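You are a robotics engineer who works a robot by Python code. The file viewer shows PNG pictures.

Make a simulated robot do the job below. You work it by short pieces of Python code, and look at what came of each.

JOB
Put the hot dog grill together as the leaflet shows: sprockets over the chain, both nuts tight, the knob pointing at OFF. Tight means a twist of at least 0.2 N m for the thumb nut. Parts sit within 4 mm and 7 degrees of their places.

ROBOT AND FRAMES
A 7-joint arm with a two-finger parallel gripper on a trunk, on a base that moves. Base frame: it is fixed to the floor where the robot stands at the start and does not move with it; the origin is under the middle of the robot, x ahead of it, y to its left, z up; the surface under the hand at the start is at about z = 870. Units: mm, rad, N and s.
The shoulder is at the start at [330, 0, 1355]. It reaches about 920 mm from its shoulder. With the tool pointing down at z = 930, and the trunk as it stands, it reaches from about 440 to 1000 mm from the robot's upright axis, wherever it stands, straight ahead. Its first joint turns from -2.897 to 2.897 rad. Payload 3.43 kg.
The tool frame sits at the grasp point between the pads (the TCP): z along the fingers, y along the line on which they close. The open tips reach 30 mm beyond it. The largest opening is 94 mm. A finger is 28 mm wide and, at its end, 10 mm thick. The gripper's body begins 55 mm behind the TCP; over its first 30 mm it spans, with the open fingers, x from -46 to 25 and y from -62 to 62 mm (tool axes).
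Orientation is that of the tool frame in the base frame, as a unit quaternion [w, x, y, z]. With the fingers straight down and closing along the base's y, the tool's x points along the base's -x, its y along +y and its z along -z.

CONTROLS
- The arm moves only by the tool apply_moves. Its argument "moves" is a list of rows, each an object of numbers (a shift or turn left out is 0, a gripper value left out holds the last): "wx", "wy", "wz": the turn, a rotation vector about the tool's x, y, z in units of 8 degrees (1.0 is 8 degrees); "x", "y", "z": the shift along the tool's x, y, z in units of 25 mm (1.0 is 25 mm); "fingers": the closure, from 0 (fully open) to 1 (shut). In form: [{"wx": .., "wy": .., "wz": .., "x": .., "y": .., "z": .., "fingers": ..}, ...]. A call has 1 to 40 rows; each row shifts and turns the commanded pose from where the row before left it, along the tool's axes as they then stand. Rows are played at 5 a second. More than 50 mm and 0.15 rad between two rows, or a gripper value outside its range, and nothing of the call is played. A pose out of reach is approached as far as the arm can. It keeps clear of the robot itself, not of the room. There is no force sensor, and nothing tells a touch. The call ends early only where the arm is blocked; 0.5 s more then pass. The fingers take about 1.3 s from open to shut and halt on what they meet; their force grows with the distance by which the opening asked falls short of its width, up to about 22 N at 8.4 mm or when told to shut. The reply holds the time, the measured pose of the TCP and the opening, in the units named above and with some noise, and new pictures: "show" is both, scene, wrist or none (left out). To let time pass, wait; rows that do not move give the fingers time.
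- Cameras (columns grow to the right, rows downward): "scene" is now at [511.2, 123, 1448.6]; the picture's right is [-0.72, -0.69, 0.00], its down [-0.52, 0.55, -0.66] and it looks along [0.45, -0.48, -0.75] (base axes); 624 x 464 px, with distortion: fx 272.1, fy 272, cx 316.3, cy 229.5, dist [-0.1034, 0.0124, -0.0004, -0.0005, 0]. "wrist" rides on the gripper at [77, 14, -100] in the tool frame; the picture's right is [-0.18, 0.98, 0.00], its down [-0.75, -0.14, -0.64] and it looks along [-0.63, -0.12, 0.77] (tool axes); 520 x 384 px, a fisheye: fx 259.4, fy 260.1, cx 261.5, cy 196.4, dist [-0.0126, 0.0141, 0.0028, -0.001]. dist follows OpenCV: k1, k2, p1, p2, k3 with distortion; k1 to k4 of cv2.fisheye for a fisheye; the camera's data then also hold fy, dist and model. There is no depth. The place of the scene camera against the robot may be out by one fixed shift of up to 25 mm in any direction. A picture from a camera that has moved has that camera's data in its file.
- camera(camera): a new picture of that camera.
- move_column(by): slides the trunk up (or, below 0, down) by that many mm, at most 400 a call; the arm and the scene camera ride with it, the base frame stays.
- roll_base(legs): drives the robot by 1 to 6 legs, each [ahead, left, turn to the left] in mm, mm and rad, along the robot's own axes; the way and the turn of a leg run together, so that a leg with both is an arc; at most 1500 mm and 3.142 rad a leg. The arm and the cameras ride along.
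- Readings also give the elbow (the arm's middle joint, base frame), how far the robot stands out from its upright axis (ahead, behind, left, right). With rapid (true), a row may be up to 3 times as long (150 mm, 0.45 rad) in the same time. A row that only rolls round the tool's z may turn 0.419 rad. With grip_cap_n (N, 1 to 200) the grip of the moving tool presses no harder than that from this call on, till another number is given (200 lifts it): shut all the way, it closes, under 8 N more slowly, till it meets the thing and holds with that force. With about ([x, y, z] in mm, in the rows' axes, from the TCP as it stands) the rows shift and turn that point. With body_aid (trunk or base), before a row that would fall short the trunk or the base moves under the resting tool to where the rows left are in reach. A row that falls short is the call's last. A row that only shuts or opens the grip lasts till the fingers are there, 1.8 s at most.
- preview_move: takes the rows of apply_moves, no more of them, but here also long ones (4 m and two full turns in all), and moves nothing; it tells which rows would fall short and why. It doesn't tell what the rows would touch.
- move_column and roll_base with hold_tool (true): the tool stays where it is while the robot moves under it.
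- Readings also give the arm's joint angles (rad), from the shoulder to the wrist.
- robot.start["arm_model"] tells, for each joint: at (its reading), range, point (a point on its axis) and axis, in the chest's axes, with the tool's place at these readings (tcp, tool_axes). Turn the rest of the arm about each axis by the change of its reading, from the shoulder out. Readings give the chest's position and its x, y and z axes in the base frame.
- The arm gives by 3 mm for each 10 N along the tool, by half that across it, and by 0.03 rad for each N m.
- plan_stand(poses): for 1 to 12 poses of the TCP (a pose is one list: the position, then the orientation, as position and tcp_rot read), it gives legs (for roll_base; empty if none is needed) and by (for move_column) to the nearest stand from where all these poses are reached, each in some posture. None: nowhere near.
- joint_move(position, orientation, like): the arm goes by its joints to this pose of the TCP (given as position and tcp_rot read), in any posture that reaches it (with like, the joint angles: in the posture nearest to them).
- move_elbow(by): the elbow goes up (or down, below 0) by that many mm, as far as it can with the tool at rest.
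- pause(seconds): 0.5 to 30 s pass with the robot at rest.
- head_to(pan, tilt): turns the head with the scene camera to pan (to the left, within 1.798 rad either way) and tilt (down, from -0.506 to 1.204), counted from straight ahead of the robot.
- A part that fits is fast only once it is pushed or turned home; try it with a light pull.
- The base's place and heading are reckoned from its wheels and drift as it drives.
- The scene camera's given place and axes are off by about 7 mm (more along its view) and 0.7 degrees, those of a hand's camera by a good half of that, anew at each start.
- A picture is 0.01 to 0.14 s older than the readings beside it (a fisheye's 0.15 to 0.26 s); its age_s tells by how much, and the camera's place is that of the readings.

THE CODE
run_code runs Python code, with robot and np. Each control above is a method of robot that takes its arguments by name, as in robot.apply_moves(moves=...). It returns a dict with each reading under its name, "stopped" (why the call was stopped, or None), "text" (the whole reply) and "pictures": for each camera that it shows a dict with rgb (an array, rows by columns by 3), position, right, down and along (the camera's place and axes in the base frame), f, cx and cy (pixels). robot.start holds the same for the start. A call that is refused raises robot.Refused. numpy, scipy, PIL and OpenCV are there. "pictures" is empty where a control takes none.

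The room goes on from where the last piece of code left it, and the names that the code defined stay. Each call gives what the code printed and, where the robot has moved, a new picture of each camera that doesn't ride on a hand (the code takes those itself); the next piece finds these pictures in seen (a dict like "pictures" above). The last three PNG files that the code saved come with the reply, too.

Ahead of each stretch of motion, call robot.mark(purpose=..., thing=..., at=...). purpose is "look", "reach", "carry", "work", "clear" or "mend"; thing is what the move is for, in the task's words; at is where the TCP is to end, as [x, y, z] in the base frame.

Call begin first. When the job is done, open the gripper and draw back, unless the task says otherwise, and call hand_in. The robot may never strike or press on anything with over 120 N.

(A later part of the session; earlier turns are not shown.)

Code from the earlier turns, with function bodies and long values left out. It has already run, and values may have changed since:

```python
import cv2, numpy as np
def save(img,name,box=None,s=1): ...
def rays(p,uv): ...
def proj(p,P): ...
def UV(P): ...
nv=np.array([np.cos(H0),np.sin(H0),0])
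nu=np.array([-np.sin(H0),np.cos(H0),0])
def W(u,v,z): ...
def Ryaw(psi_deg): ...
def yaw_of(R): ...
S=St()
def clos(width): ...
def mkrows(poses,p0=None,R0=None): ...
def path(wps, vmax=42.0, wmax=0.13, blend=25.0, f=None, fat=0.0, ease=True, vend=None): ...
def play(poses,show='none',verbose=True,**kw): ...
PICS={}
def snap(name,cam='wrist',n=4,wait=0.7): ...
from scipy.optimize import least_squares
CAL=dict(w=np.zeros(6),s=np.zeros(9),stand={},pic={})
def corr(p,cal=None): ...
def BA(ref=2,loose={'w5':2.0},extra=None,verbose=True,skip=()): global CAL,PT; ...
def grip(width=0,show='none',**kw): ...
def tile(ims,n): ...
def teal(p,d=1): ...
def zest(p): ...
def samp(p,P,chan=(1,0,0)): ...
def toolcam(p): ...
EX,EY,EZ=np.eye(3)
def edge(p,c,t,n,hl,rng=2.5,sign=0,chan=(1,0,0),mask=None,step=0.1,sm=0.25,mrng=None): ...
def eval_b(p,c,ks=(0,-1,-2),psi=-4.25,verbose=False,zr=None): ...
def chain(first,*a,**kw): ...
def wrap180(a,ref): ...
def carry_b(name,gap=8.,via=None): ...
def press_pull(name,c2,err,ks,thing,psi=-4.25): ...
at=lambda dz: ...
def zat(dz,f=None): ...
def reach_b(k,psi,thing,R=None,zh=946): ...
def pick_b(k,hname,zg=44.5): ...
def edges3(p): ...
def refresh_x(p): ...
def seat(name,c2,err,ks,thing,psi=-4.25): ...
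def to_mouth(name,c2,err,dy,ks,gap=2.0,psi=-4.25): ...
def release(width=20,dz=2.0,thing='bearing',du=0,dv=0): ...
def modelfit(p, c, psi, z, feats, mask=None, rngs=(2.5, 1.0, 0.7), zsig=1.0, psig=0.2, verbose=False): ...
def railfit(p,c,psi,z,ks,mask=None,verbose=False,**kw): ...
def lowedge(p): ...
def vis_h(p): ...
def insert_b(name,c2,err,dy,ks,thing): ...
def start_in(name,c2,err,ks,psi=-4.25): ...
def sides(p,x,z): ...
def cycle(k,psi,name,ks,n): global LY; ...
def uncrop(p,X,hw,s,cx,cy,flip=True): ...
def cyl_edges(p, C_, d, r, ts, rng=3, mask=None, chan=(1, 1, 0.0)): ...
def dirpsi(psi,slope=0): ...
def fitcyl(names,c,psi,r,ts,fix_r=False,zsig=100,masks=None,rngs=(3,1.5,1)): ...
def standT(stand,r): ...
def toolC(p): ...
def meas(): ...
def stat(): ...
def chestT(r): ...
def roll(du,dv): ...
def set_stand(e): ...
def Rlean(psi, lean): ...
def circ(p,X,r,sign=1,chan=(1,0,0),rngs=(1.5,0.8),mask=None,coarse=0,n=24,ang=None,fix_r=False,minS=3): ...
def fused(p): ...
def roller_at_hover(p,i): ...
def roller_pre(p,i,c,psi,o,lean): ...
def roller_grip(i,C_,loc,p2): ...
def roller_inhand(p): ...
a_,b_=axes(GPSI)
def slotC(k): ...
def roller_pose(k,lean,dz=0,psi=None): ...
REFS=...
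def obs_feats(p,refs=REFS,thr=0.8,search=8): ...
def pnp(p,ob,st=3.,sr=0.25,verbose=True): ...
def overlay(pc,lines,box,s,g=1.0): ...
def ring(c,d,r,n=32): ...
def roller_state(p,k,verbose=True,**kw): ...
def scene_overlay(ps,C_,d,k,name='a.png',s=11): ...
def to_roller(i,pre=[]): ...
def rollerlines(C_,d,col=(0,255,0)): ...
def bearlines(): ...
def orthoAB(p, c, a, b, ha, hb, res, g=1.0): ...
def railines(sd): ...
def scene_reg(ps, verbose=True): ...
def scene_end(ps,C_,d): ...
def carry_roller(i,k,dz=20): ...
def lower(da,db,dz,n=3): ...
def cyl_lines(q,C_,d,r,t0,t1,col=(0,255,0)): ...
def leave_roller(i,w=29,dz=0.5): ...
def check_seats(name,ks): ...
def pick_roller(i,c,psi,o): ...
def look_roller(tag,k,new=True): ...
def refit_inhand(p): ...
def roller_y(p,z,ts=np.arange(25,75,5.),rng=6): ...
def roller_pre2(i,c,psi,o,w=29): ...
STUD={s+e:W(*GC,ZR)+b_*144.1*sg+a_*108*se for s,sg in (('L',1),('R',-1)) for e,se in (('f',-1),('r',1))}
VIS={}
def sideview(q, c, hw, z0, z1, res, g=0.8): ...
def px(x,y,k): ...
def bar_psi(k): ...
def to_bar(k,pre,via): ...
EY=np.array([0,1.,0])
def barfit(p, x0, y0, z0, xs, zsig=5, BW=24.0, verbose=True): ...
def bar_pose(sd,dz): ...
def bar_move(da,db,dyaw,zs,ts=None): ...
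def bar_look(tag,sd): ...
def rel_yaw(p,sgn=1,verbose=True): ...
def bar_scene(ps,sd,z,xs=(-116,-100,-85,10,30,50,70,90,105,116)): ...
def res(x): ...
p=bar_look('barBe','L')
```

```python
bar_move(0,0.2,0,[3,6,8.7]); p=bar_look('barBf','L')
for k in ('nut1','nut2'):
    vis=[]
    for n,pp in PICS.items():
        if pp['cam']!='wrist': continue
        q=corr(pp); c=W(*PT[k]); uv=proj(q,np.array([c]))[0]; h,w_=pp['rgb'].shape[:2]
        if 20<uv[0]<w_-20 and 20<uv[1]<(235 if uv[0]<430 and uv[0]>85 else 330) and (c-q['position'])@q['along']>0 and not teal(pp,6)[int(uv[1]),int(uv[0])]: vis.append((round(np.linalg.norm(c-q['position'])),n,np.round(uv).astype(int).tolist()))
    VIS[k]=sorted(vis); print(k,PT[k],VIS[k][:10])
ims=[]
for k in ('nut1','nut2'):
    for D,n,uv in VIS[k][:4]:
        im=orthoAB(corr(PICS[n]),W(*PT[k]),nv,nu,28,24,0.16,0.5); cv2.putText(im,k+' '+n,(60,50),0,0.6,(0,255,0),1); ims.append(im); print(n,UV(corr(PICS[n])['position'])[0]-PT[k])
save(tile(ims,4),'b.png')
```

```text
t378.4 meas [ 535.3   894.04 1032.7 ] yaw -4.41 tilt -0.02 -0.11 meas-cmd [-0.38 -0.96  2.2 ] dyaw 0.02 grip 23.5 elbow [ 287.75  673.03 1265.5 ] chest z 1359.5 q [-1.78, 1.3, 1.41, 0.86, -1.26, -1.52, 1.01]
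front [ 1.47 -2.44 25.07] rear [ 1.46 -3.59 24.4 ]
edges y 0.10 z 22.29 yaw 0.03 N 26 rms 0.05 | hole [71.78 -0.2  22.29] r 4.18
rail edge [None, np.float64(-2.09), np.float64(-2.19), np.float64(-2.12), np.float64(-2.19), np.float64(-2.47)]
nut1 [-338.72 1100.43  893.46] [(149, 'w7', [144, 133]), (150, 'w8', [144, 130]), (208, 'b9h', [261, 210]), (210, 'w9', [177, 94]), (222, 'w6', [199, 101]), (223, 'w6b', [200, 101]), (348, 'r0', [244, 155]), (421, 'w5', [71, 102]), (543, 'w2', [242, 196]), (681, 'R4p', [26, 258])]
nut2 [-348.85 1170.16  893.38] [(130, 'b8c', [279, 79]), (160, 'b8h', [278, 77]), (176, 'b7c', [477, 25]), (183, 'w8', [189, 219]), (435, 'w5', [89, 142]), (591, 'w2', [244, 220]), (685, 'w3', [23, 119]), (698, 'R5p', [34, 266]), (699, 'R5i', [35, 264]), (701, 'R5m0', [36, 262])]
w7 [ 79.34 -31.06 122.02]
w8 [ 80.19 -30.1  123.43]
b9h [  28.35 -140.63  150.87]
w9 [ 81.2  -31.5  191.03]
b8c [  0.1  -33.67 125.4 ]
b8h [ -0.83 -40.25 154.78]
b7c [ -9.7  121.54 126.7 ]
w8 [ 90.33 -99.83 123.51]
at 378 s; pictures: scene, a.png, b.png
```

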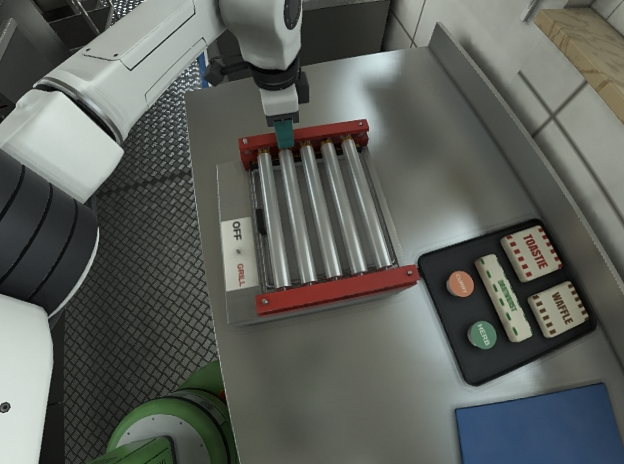

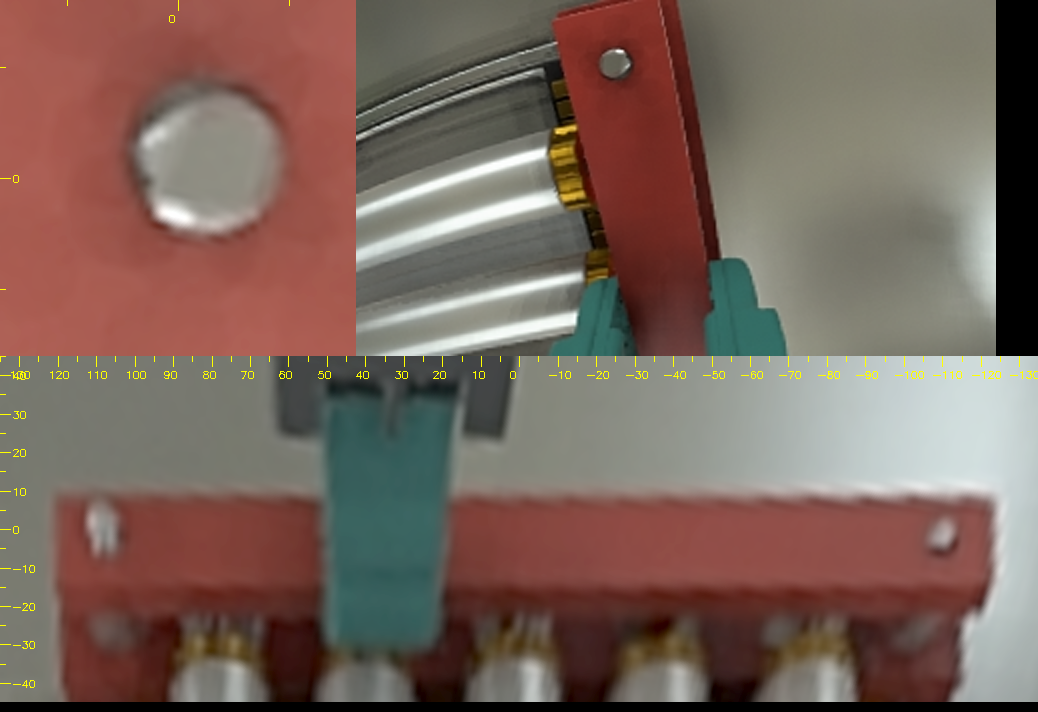

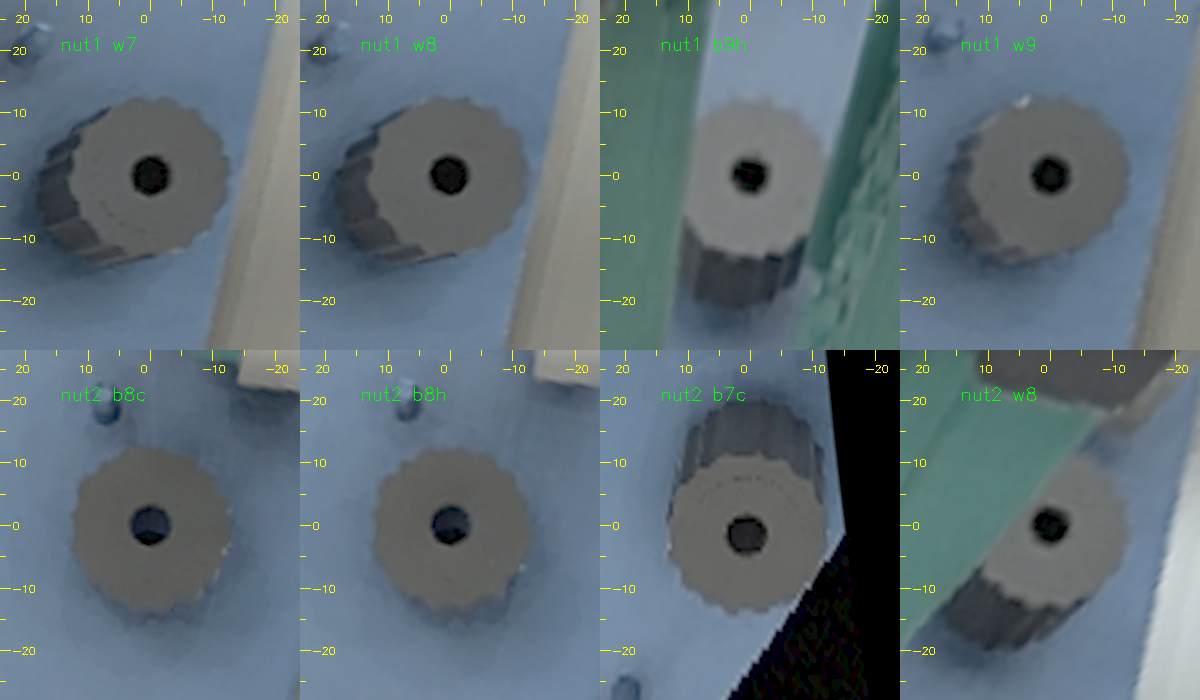

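```python
L0,L1,L2,L3=[W(*PT['leaf%d'%i]) for i in range(4)]
cen=(L0+L1+L2+L3)/4; ex=(L0-L1); ex/=np.linalg.norm(ex); up=(L0+L1-L2-L3)/2; H_=np.linalg.norm(up); up/=H_; nrm=np.cross(ex,up); 
best=[]
for n,pp in PICS.items():
    q=corr(pp); v=np.array(q['position'])-cen; uv=proj(q,np.array([cen]))[0]; h,w_=pp['rgb'].shape[:2]
    if 0<uv[0]<w_ and 0<uv[1]<h and -v@q['along']>0 and abs(v@nrm)>60 and v@nv<100: best.append((round(abs(v@nrm)/np.linalg.norm(v)**3*1e6,2),n))
print(sorted(best)[::-1][:6])
ims=[orthoAB(corr(PICS[n]),cen,up,ex,H_/2,212,0.4,0.9) for s,n in sorted(best)[::-1][:2]]
save(ims[0],'a.png'); save(ims[1],'b.png')
```

```text
[(np.float64(6.57), 'w2'), (np.float64(3.7), 's2'), (np.float64(0.96), 's1'), (np.float64(0.91), 's4'), (np.float64(0.85), 's0'), (np.float64(0.17), 'w10')]
at 378 s; pictures: a.png, b.png
```

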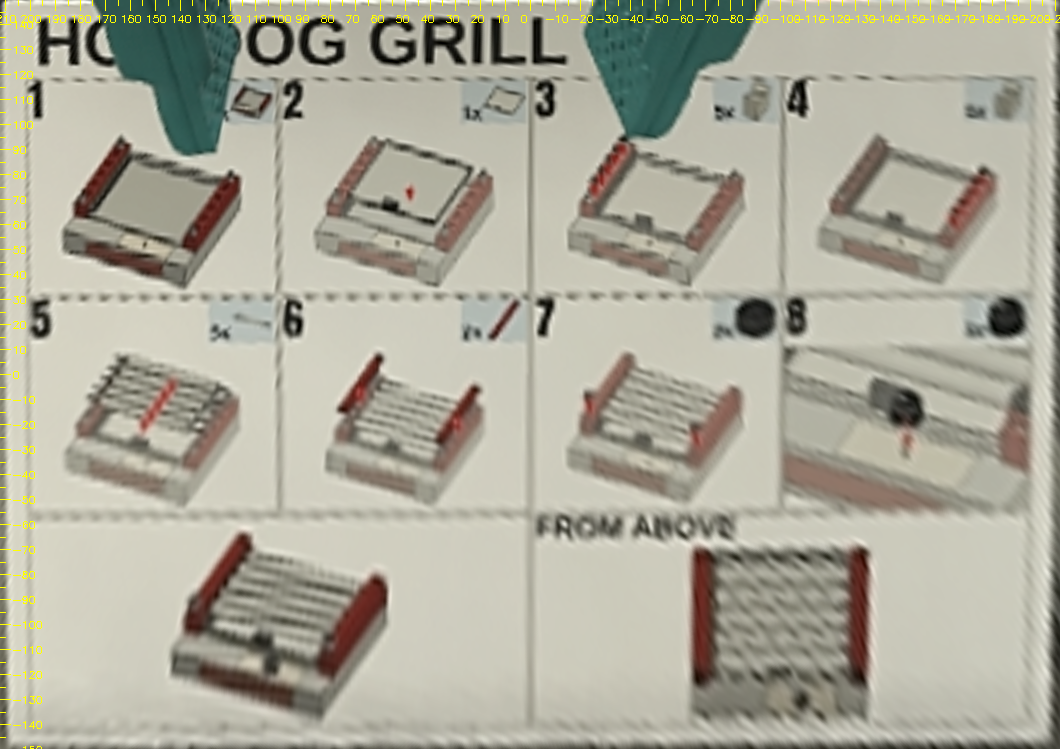

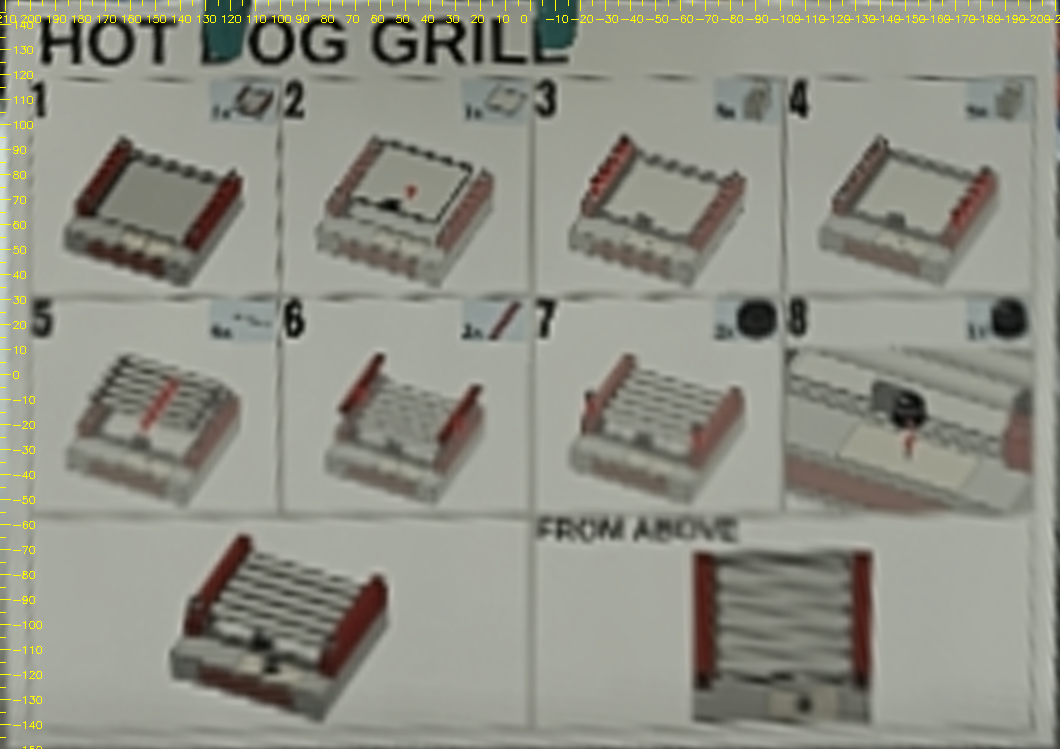

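```python
rows=release(33,0,'red bar'); P0=S.p.copy(); R0=S.R.copy()
play(rows+[(P0+EZ*6,R0,None),(P0+EZ*18,R0,None),(P0+EZ*32,R0,None)],verbose=False)
p=snap('barBo'); save(p['rgb'],'c.png',s=2)
ZN=893.4; NZ=21.5
def to_nut(k,pre,yaw=25,off=W(1.5,-1,-2)):
    R=Ryaw(yaw); Pg=W(PT[k][0],PT[k][1],ZN+NZ); robot.mark(purpose='reach',thing='thumb nut',at=list(Pg)); Ph=Pg+EZ*28-off
    poses=path(pre+[(Ph+W(55,0,85),R),(Ph+EZ*18,R)],vmax=47,blend=45,f=clos(38),fat=0.3,vend=14)
    sp,sR=S.p,S.R; S.p,S.R=Ph+EZ*18,R; poses+=path([(Ph,R)],vmax=10,vend=5); S.p,S.R=sp,sR
    pv=robot.preview_move(moves=mkrows(poses[:40])); print(pv['text'],len(poses))
    if 'every row' not in pv['text']: return None
    play(poses); return snap(k+'h')
p=to_nut('nut1',[(S.p+W(-25,10,30),R0),(W(200,1040,1100),Ryaw(8)),(W(-100,1105,1080),Ryaw(20))]); save(p['rgb'],'b.png',s=2)
ps=snap('s28','scene',n=8,wait=0); print(bar_scene(ps,'L',22),bar_scene(ps,'R',22)); save(ps['rgb'],'a.png',box=(200,100,440,340),s=4)
```

```text
every row is in reach 27
t386.1 meas [-338.94 1103.52  943.6 ] yaw 25.04 tilt 0.31 -0.15 meas-cmd [ 1.28  2.09 -1.3 ] dyaw 0.04 grip 37.5 elbow [ -17.35 1028.55 1171.1 ] chest z 1356.5 q [-0.28, 1.04, 1.56, 1.53, -1.04, -1.56, -1.69]
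[-4.87 -5.18] [-4.16 -4.64]
at 386 s; pictures: scene, c.png, b.png, a.png
```

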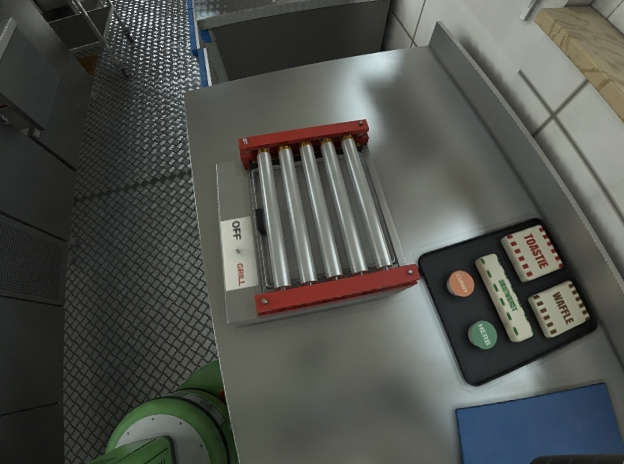

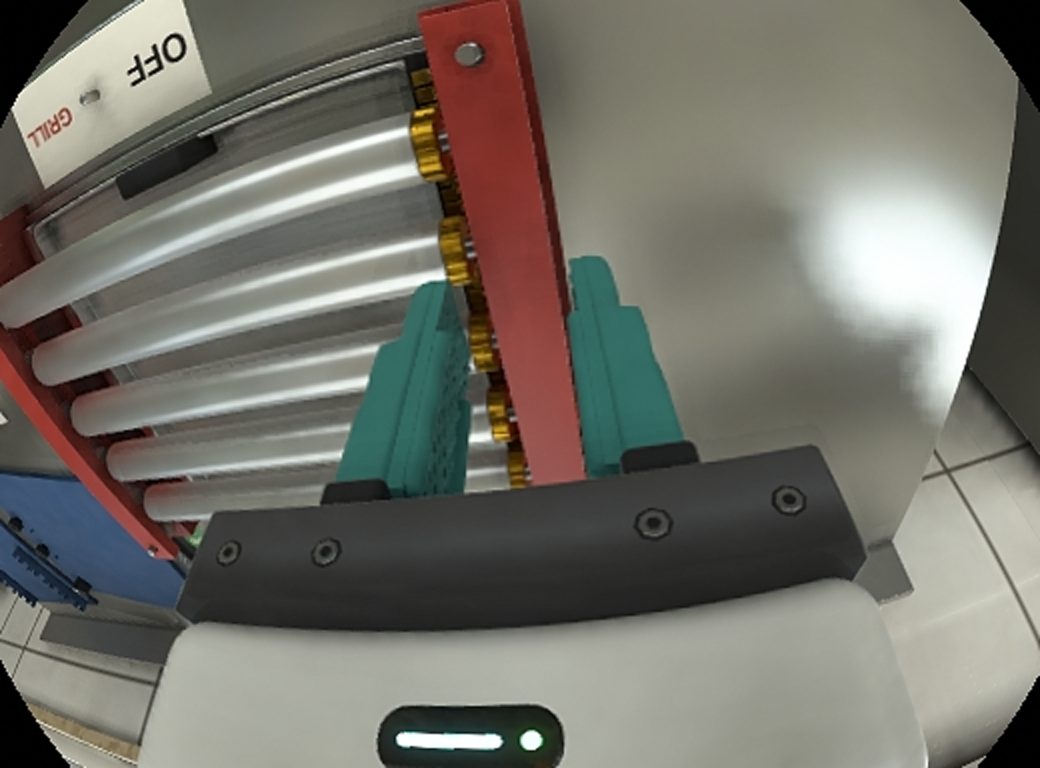

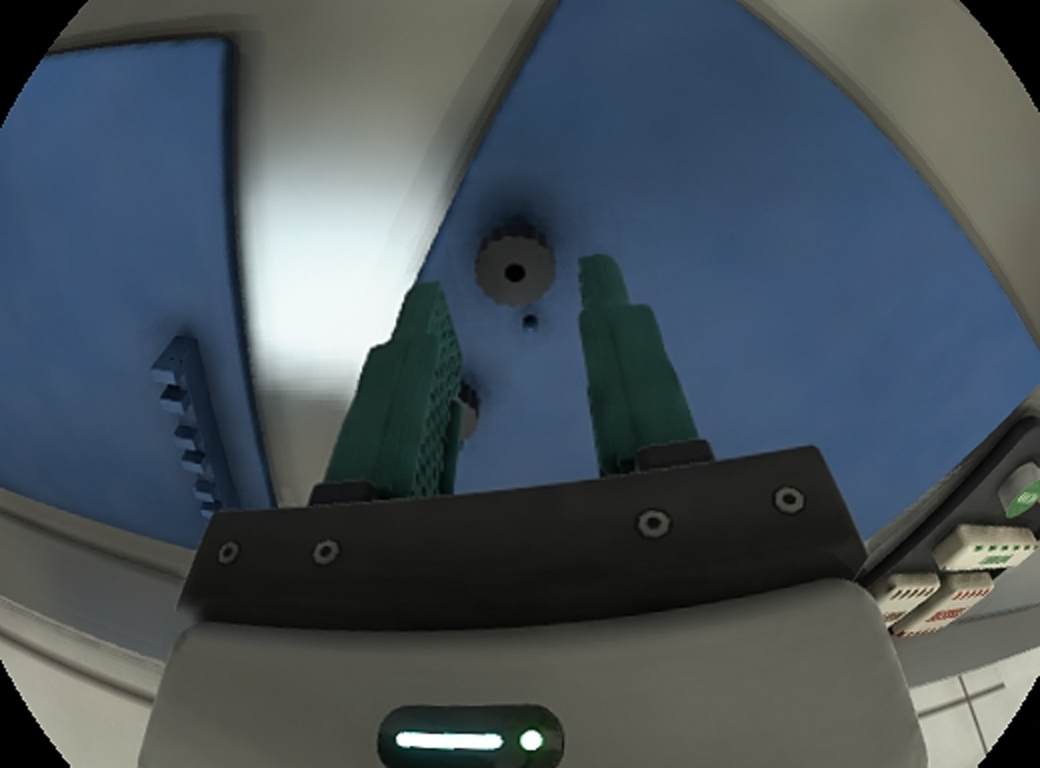

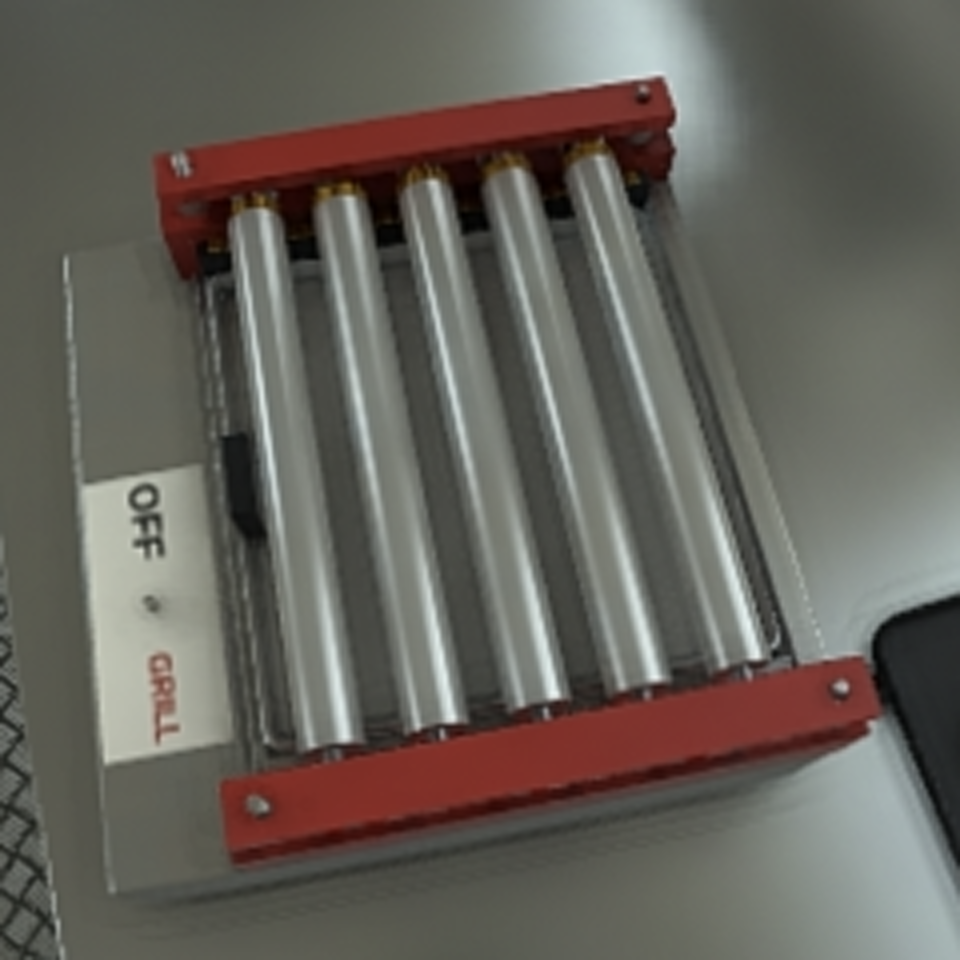

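```python
def circ3(q,c,r,e1,e2,sign,chan,rngs,ang,fix_r=False,mask=None,minS=2,hl=0.8):
    c=np.array(c,float)
    for rng in rngs:
        A_=[];y=[]
        for t in np.radians(ang):
            n_=e1*np.cos(t)+e2*np.sin(t); tt=-e1*np.sin(t)+e2*np.cos(t)
            o,s=edge(q,c+n_*r,tt,n_,hl,rng,sign,chan,mask=mask)
            if o is not None and s>minS: A_.append([np.cos(t),np.sin(t),1]); y.append(o)
        if len(y)<6: return None,0,0,9
        N=len(y); A_=np.array(A_+[[0,0,30 if fix_r else 0.05]]); y=np.array(y+[0]); w_=np.ones(len(y))
        for j in range(5):
            x=np.linalg.lstsq(A_*w_[:,None],y*w_,rcond=None)[0]; e=y-A_@x; w_=1/np.sqrt(1+(e/0.4)**2)
        c=c+e1*x[0]+e2*x[1]; r+=x[2]
    return c,r,N,float(np.sqrt(np.mean(e[:N]**2)))
def toolortho(p,c,hx,hy,res,g=0.6): return orthoAB(toolcam(p),np.array(c,float),EX,-EY,hx,hy,res,g)   # up = +x, right = +y
def darkspot(p,c,hw=8,r=3.1):
    q=toolcam(p); res=0.2; xs=np.arange(-hw-r-2,hw+r+2.01,res); Xx,Yy=np.meshgrid(xs,xs,indexing='ij')
    I,ok,uv=samp(q,np.c_[Xx.ravel()+c[0],Yy.ravel()+c[1],np.full(Xx.size,c[2])],(1,1,1)); I=I.reshape(Xx.shape).astype(np.float32)
    n=int(round((r+2)/res)); yy,xx=np.mgrid[-n:n+1,-n:n+1]; Tm=(np.hypot(xx,yy)*res>r).astype(np.float32)
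    M=cv2.matchTemplate(I,cv2.GaussianBlur(Tm,(0,0),2),cv2.TM_CCOEFF_NORMED); _,mx,_,(j,i)=cv2.minMaxLoc(M)
    return np.array([c[0]+xs[i+n],c[1]+xs[j+n],c[2]]),mx
def nutfit(p,c,hw=8,verbose=True,outer=(0,0,1),sign=1):
    q=toolcam(p); c,mx=darkspot(p,c,hw); h,rh,N,e=circ3(q,c,3.1,EX,EY,1,(1,1,1),(1.2,0.7),np.arange(0,360,15))
    cam=np.array(q['position']); a0=np.degrees(np.arctan2(*(cam-h)[[1,0]]))
    o,ro,No,eo=circ3(q,h,12.4,EX,EY,sign,outer,(1.5,1.2),a0+np.arange(92,270,3.75),mask=teal(p,2))
    rr=[]
    for t in np.radians(a0+np.arange(92,270,3.75)):
        n_=EX*np.cos(t)+EY*np.sin(t); oo,s=edge(q,h+n_*12.4,np.cross(EZ,n_),n_,0.5,1.5,sign,outer,mask=teal(p,2))
        if oo is not None and s>2: rr.append(12.4+oo)
    if verbose: print(p['name'],'score %.2f hole'%mx,h.round(2),'r %.2f rms %.2f | outer'%(rh,e),None if o is None else o.round(2),'r %.2f N %d rms %.2f mean r about hole %.2f'%(ro,No,eo,np.mean(rr) if rr else 0))
    return h,(np.mean(rr) if rr else 0)
for n,k in (('w7','nut1'),('w8','nut1'),('w9','nut1'),('w6b','nut1'),('b8c','nut2'),('b8h','nut2'),('nut1h','nut1')):
    pt,Rt=fused(PICS[n]); nutfit(PICS[n],Rt.T@(W(*PT[k])-pt))
pt,Rt=fused(p); print(Rt.T@(W(*PT['nut1'])-pt))
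save(toolortho(p,Rt.T@(W(*PT['nut1'])-pt),35,30,0.1),'a.png')
```

```text
w7 score 0.98 hole [ 31.43 -59.09  24.02] r 3.26 rms 0.05 | outer [ 31.31 -59.14  24.02] r 12.62 N 48 rms 0.22 mean r about hole 12.68
w8 score 0.98 hole [ 32.37 -58.63  25.15] r 3.22 rms 0.05 | outer [ 32.34 -58.76  25.15] r 12.49 N 48 rms 0.24 mean r about hole 12.56
w9 score 0.99 hole [ 31.28 -59.32  93.13] r 3.24 rms 0.06 | outer [ 31.16 -59.57  93.13] r 12.40 N 48 rms 0.26 mean r about hole 12.57
w6b score 0.98 hole [ 16.22 -46.81 106.69] r 3.25 rms 0.14 | outer [ 16.05 -46.89 106.69] r 12.36 N 48 rms 0.28 mean r about hole 12.49
b8c score 0.96 hole [43.67 17.91 27.62] r 3.30 rms 0.06 | outer [43.78 17.87 27.62] r 12.67 N 48 rms 0.28 mean r about hole 12.66
b8h score 0.97 hole [37.61 18.64 56.05] r 3.20 rms 0.05 | outer [37.73 18.55 56.05] r 12.56 N 47 rms 0.27 mean r about hole 12.50
nut1h score 0.98 hole [ 2.81 -0.54 49.86] r 3.20 rms 0.04 | outer [ 3.58 -0.47 49.86] r 12.87 N 48 rms 0.32 mean r about hole 12.38
[ 2.36  1.67 49.86]
at 386 s; pictures: a.png
```

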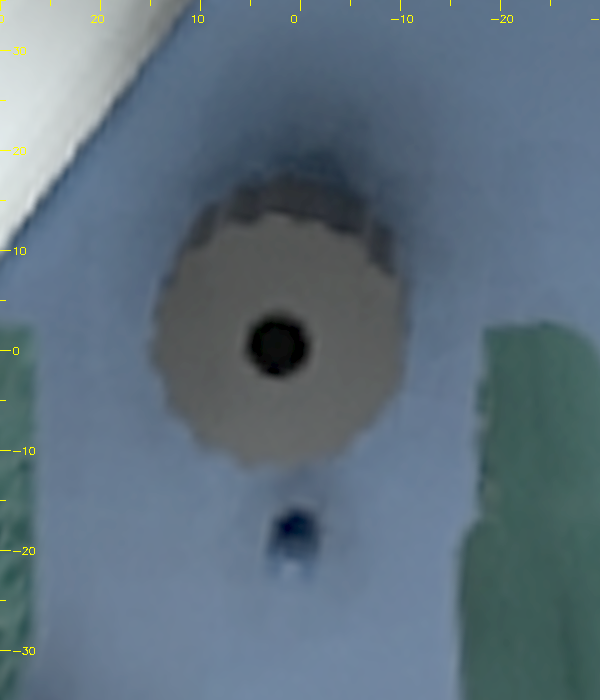

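```python
d_=S.R@np.array([2.4,-0.5,28.3]); p0=S.p.copy()
play(path([(p0+d_*[1,1,0.4],S.R),(p0+d_,S.R)],vmax=10,vend=4,blend=4,f=clos(33)))
p=snap('nut1p'); pt,Rt=fused(p); c=Rt.T@(W(*PT['nut1'])-pt); print(c); h,r_=nutfit(p,c,5); save(p['rgb'],'b.png',s=2); save(toolortho(p,c*[0,0,1],25,25,0.08),'a.png')
```

```text
t387.5 meas [-341.94 1101.19  914.1 ] yaw 25.04 tilt 0.31 -0.15 meas-cmd [-0.26  1.72 -2.5 ] dyaw 0.04 grip 32.3 elbow [ -19.96 1023.81 1161.4 ] chest z 1356.1 q [-0.27, 1.01, 1.59, 1.49, -1.02, -1.51, -1.68]
[-1.25  2.77 20.61]
nut1p score 0.97 hole [-0.94  0.15 20.61] r 3.25 rms 0.10 | outer [-0.56  0.16 20.61] r 12.76 N 43 rms 0.37 mean r about hole 12.54
at 388 s; pictures: scene, b.png, a.png
```

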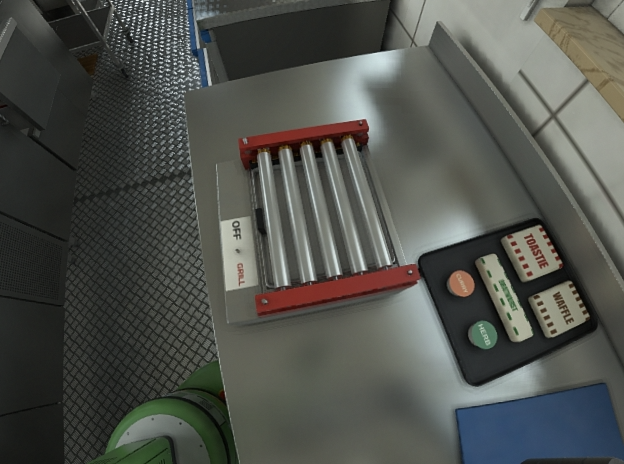

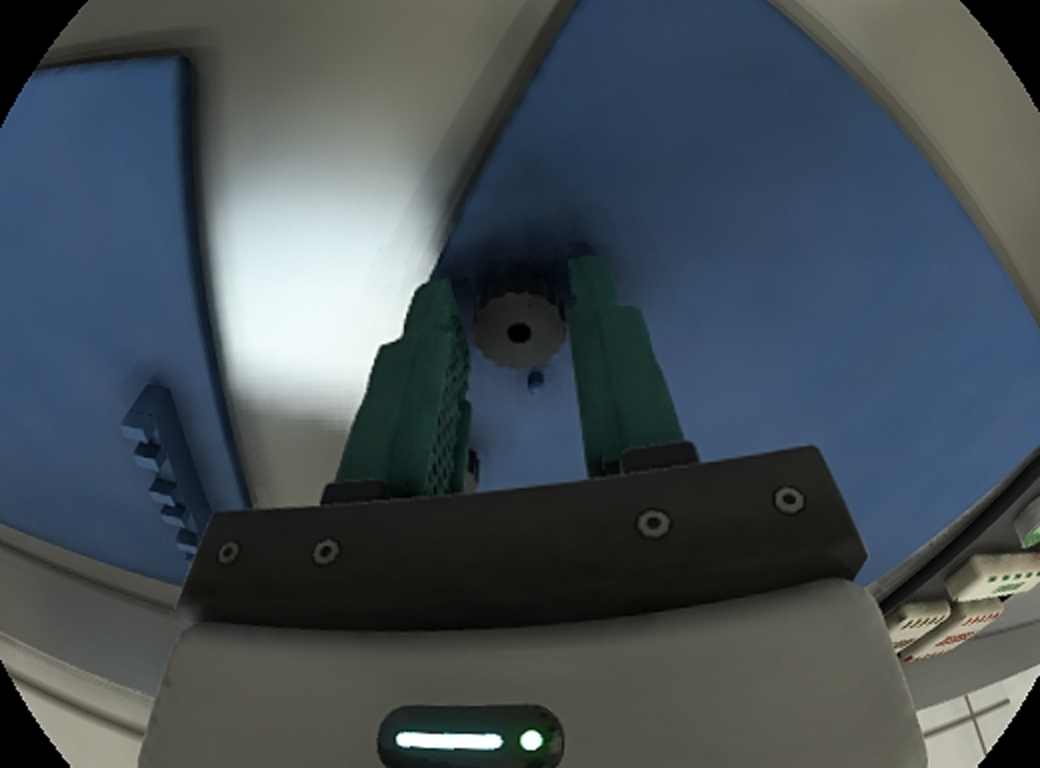

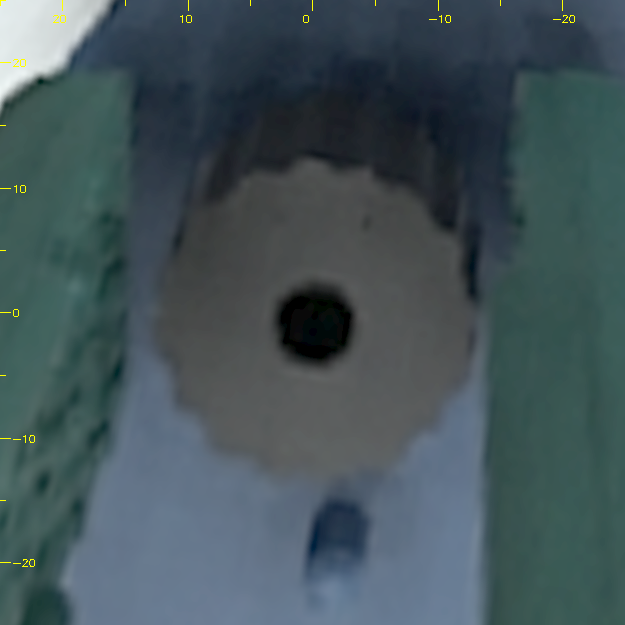

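```python
play([(S.p+S.R@np.array([-0.7,0,0]),S.R,None)],verbose=False); grip(0)
p=snap('nut1c',wait=0.5); pt,Rt=fused(p); c=Rt.T@(W(*PT['nut1'])-pt); print(c); h,r_=nutfit(p,c*[0,0,1],5); save(p['rgb'],'b.png',s=2); save(toolortho(p,c*[0,0,1],25,25,0.08),'a.png')
# preview the carry to each stud
for sd in 'LR':
    Pst=STUD[sd+'f']+EZ*(34.5+16+21+6)
    poses=path([(S.p+EZ*60,S.R),(W(-100,1105,1085),Ryaw(70)),(W(150,1000,1100),Ryaw(130)),(Pst+EZ*30,Ryaw(176)),(Pst,Ryaw(176))],vmax=140,wmax=0.4,blend=0,ease=False)
    poses+=[(Pst,Ryaw(176-j*40),None) for j in range(1,8)]
    pv=robot.preview_move(moves=mkrows(poses)); print(sd,len(poses),pv['text'])
```

```text
t388.8 meas [-342.15 1102.84  914.3 ] yaw 25.15 tilt 0.31 -0.15 meas-cmd [-0.76  2.74 -2.3 ] dyaw 0.15 grip 24.2 elbow [ -24.01 1025.08 1159.6 ] chest z 1356.1 q [-0.27, 1.01, 1.59, 1.48, -1.02, -1.51, -1.68]
[ 0.44  3.1  20.97]
nut1c score 0.93 hole [ 0.49 -0.48 20.97] r 3.26 rms 0.04 | outer [ 1.44  0.23 20.97] r 13.56 N 17 rms 0.36 mean r about hole 12.46
L 16 every row is in reach
R 15 every row is in reach
at 389 s; pictures: scene, b.png, a.png
```

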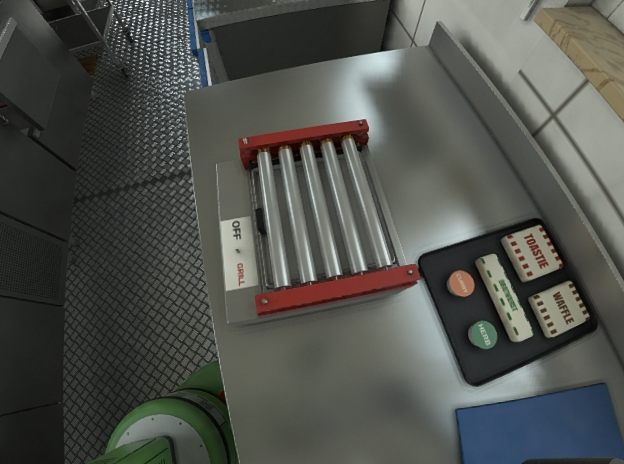

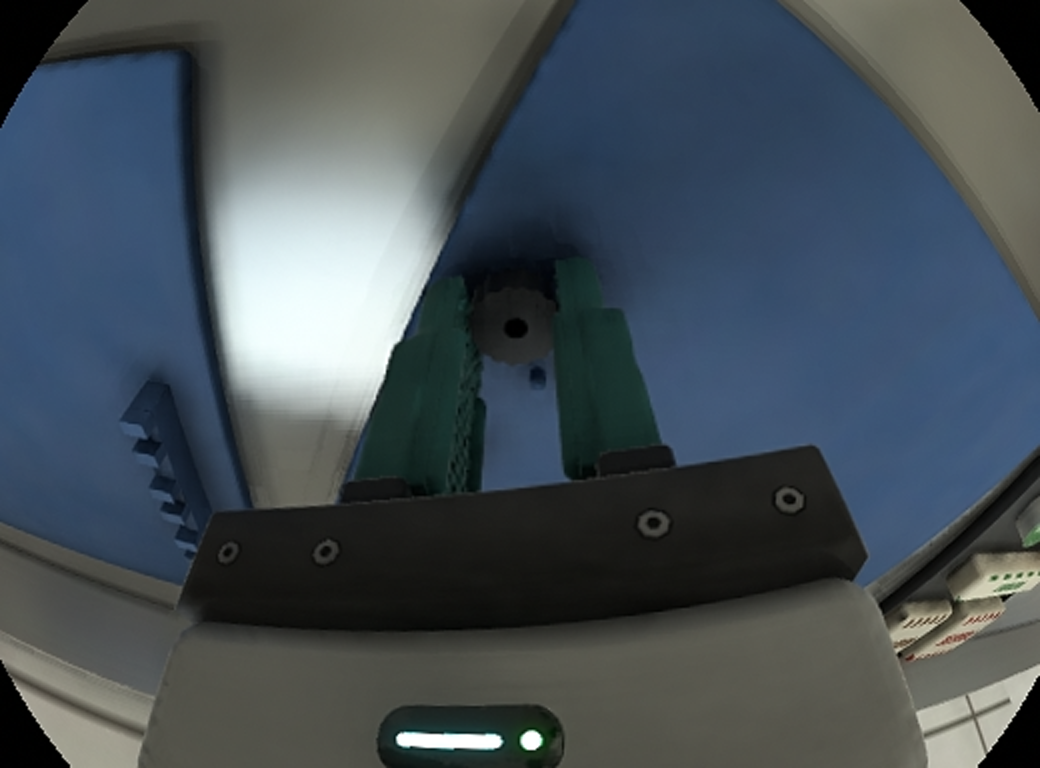

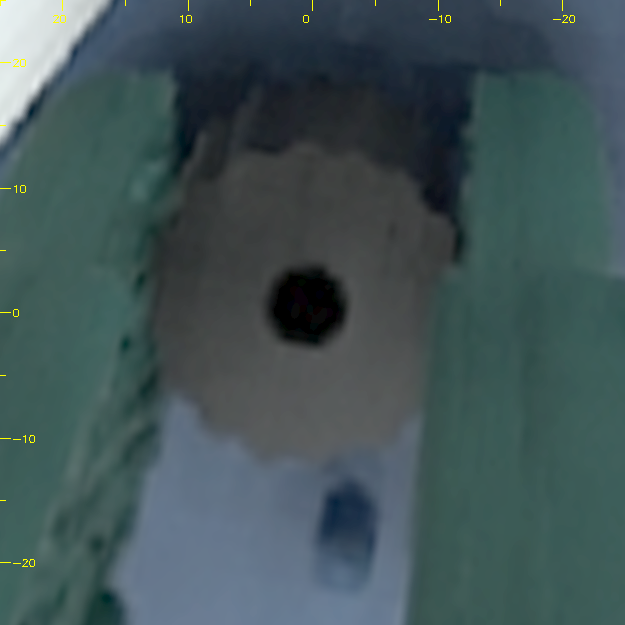

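```python
HN={'h':np.array([0.5,-0.45,21.0]),'H':16.5}
def nut_pose(sd,gap,yaw):
    R=Ryaw(yaw); return STUD[sd+'f']+EZ*(34.5+gap+HN['H'])-R@HN['h'],R
def carry_nut(sd,via,off,gap=30,yaw=176):
    Pf,Rf=nut_pose(sd,0,yaw); robot.mark(purpose='carry',thing='thumb nut',at=list(Pf))
    Ph=Pf+EZ*gap-off; P0=S.p.copy(); R0=S.R.copy()
    up=path([(P0+EZ*20,R0)],vmax=11,vend=11); S.p=P0+EZ*20
    mid=path([(P0+W(25,0,95),Ryaw(yaw_of(R0)+8))]+via+[(Ph+W(-15,10,30),Rf),(Ph+EZ*12,Rf)],vmax=45,wmax=0.14,blend=40,vend=12); S.p,S.R=Ph+EZ*12,Rf
    dn=path([(Ph,Rf)],vmax=8,vend=4); S.p,S.R=P0,R0; poses=up+mid+dn
    pv=robot.preview_move(moves=mkrows(poses[:40])); print(pv['text'],len(poses))
    if 'every row' not in pv['text']: return None
    play(poses); return True
if carry_nut('L',[(W(-100,1100,1085),Ryaw(66)),(W(250,980,1110),Ryaw(126))],W(1.0,-1.5,2.0)):
    p=snap('nLa'); save(p['rgb'],'b.png',s=2); ps=snap('s29','scene',wait=0); save(ps['rgb'],'a.png',box=(190,60,330,200),s=6)
```

```text
every row is in reach 31
t395.3 meas [ 539.59  821.78 1084.7 ] yaw 175.96 tilt 0.11 -0.02 meas-cmd [-1.97 -0.61  2.  ] dyaw -0.04 grip 24.3 elbow [ 282.52  611.   1295.2 ] chest z 1353.9 q [-1.95, 1.39, 1.43, 0.99, -1.34, -1.59, -2.1]
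at 395 s; pictures: scene, b.png, a.png
```

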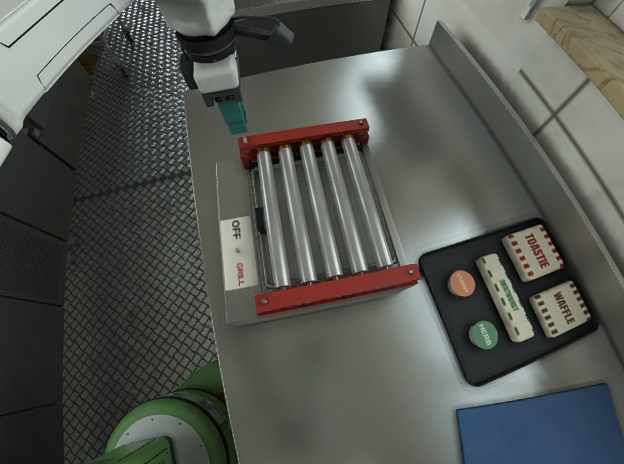

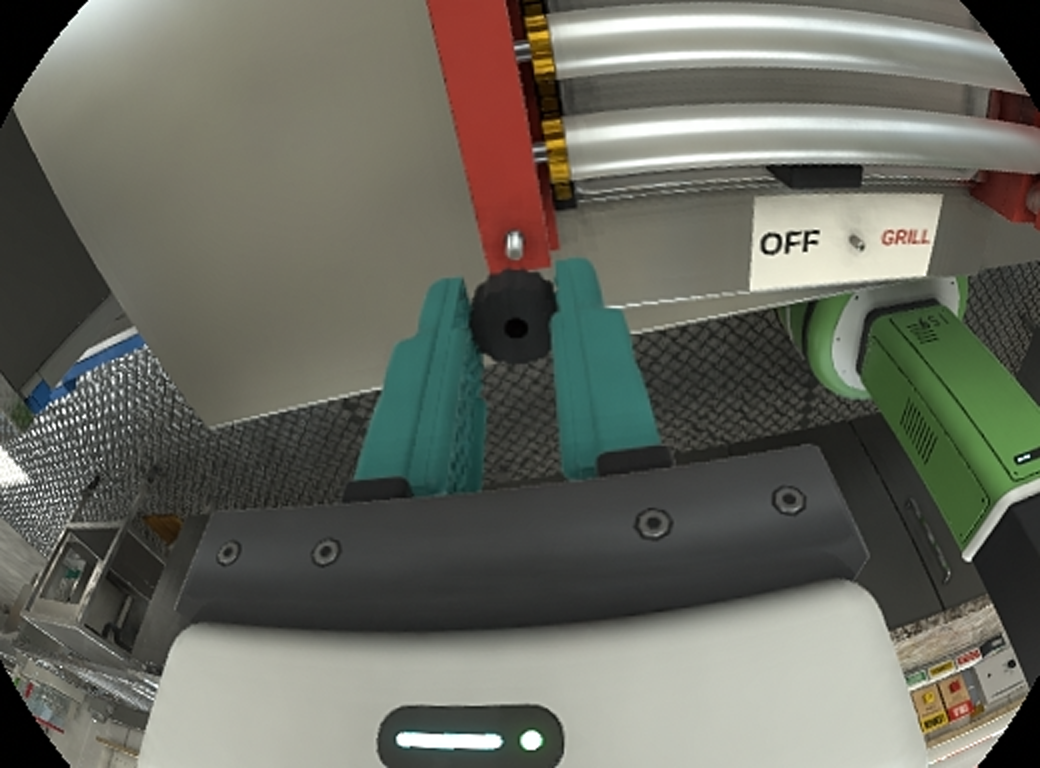

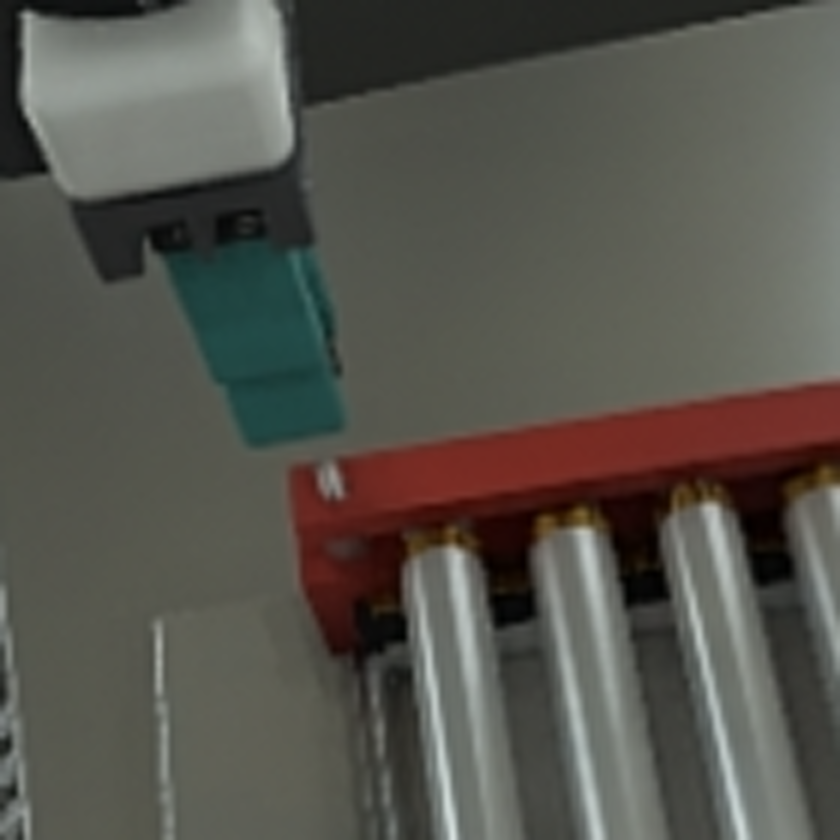

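```python
BOFF={'L':0.0,'R':0.0}
def grill_obs(p,sd,rng=2.5):
    q=corr(p); mk=teal(p,2); h,w_=mk.shape; cons=[]; cam=np.array(q['position']); pt,Rt=toolC(p)
    def vis(X):
        uv=proj(q,X)[0]; l=Rt.T@(X-pt)
        return 6<uv[0]<w_-6 and 6<uv[1]<h-6 and np.hypot(uv[0]-260,uv[1]-192)<280 and (X-cam)@q['along']>0 and not(80<uv[0]<440 and uv[1]>250-(uv[0]-107)*0.11) and not mk[int(uv[1]),int(uv[0])] and np.hypot(uv[0]-258,uv[1]-160)>27
    for k in range(1,6):
        ts=[t for t in np.arange(-108,109,18) if vis(slotC(k)+b_*t+a_*12) and vis(slotC(k)+b_*t-a_*12)]
        for t,s_,o,nn in cyl_edges(q,slotC(k),b_,12.5,ts,rng,mk,(1,1,1)):
            c=slotC(k)+b_*t; cons.append(('r%d%+d'%(k,s_),c+nn*12.5,nn,proj(q,c+nn*(12.5+o))[0],0.5))
    c0=(STUD[sd+'f']+STUD[sd+'r'])/2+EZ*22+b_*BOFF[sd]; sg=1 if sd=='L' else -1
    for x in np.arange(-112,60,8):
        X=c0+a_*x+b_*12*sg
        if vis(X) and (cam-X)@b_*sg<-3:
            o,s=edge(q,X,a_,b_*sg,3,rng,-1,(1,-1,0),mask=mk)
            if o is not None and s>10: cons.append(('bar',X,b_*sg,proj(q,X+b_*sg*o)[0],0.25))
    return cons
def grill_pnp(p,sd,st=2.5,sr=0.2,verbose=True,keep=False):
    n=p['name']
    if not keep: CAL['pic'].pop(n,None)
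    for it,rng in enumerate((3.5,1.2)):
        ob=obs_feats(p,{k:REFS[k] for k in ('off','grill')},search=7,thr=0.85)
        if it==0 and ob:
            pnp(p,ob,st=st,sr=0.1,verbose=False)
        cons=grill_obs(p,sd,rng); Xp=np.array([W(*PT[k]) for k in ob]).reshape(-1,3); uvp=np.array(list(ob.values())).reshape(-1,2)
        Xc=np.array([c[1] for c in cons]); Nc=np.array([c[2] for c in cons]); Uc=np.array([c[3] for c in cons]); Sc=np.array([c[4] for c in cons])
        Tc=np.array([a_ if c[0]=='bar' else b_ for c in cons])
        def res(e):
            CAL['pic'][n]=e; q=corr(p); d=rays(q,Uc); m=np.cross(d,Tc); m/=np.linalg.norm(m,axis=1)[:,None]; m*=np.sign((m*Nc).sum(1))[:,None]
            return np.r_[((np.array(q['position'])-Xc)*m).sum(1)/Sc,((proj(q,Xp)-uvp)/0.3).ravel() if len(ob) else [],e[:3]/st,e[3:]/sr]
        sol=least_squares(res,CAL['pic'].get(n,np.zeros(6)),loss='cauchy',f_scale=1.5); r_=res(sol.x)
    if verbose:
        g={}
        for c,x in zip(cons,r_): g.setdefault(c[0],[]).append(x*c[4])
        print(n,'shift',(np.array([a_,b_,EZ])@sol.x[:3]).round(2),'rot',(np.array([a_,b_,EZ])@sol.x[3:]).round(2),{k:(len(v),round(float(np.median(v)),2)) for k,v in g.items()},dict(zip(ob,np.round(r_[len(cons):-6].reshape(-1,2)*0.3,1).tolist())))
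    return sol.x
def nut_rel(p,sd):
    pt,Rt=toolC(p); M=np.array([a_,b_,EZ]); top=STUD[sd+'f']+EZ*34.5
    nb=M@(pt+Rt@(HN['h']+[0,0,HN['H']])-top); ax=M@(pt+Rt@np.array([0,0,25.])-top)
    print('nut bottom from stud tip',nb.round(2),'tool axis',ax[:2].round(2),'TCP z %.1f'%pt[2],'yaw %.1f'%yaw_of(Rt)); return nb
h,r_=nutfit(p,HN['h'],4,outer=(1,1,1))
grill_pnp(p,'L'); nut_rel(p,'L'); q=corr(p)
save(tile([orthoAB(q,STUD['Lf']+EZ*34.5,a_,b_,16,16,0.07,0.9),orthoAB(q,STUD['Lf']+EZ*22,a_,b_,16,16,0.07,0.9)],2),'a.png')
```

```text
nLa score 0.97 hole [ 0.46 -0.42 21.  ] r 3.26 rms 0.05 | outer [ 2.42 -0.08 21.  ] r 14.20 N 19 rms 0.20 mean r about hole 12.33
nLa shift [-0.46  1.64 -0.09] rot [-0.03 -0.02  0.17] {'r1+1': (13, 0.05), 'r1-1': (13, 0.01), 'r2+1': (3, -0.13), 'r2-1': (3, 0.28), 'bar': (12, -0.03)} {'off': [0.2, -0.3], 'grill': [0.0, 0.1]}
nut bottom from stud tip [-0.11 -1.1  30.12] tool axis [-0.6  -1.61] TCP z 1084.8 yaw 176.1
at 395 s; pictures: a.png
```

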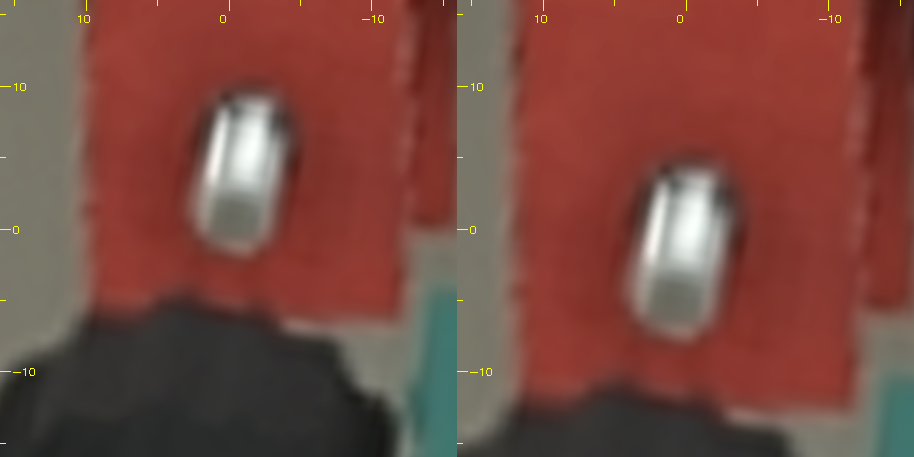

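```python
STUD0={k:v.copy() for k,v in STUD.items()}
STUD['Lf']=STUD0['Lf']+a_*0.85-b_*0.5; STUD['Rf']=STUD0['Rf']+a_*0.8+b_*0.5; BOFF['L']=0.25
p0=S.p.copy(); dl=a_*0.9+b_*0.6
play([(p0+dl*t-EZ*z,S.R,None) for t,z in ((0.5,4),(1,11),(1,18),(1,23),(1,26),(1,27))])
p=snap('nLb'); h,r_=nutfit(p,HN['h'],4,outer=(1,1,1)); grill_pnp(p,'L'); nb=nut_rel(p,'L'); save(p['rgb'],'b.png',s=2)
ps=snap('s30','scene',wait=0); save(ps['rgb'],'a.png',box=(210,100,290,170),s=10)
```

```text
t396.8 meas [ 540.83  822.74 1057.1 ] yaw 175.96 tilt 0.13 0.09 meas-cmd [-1.26 -0.59  1.4 ] dyaw -0.04 grip 24.3 elbow [ 281.27  618.8  1281.  ] chest z 1356.7 q [-1.94, 1.36, 1.46, 0.96, -1.33, -1.54, -2.09]
nLb score 0.97 hole [ 0.47 -0.42 21.  ] r 3.27 rms 0.05 | outer [ 1.62 -0.31 21.  ] r 13.50 N 20 rms 0.21 mean r about hole 12.43
nLb shift [0.1  2.37 0.2 ] rot [-0.03 -0.02  0.2 ] {'r1+1': (11, 0.11), 'r1-1': (11, 0.03), 'r2+1': (4, -0.06), 'r2-1': (4, 0.21), 'bar': (11, -0.0)} {'off': [0.3, -0.3], 'grill': [0.0, 0.1]}
nut bottom from stud tip [0.65 1.71 2.39] tool axis [0.14 1.23] TCP z 1057.1 yaw 176.1
at 397 s; pictures: scene, b.png, a.png
```

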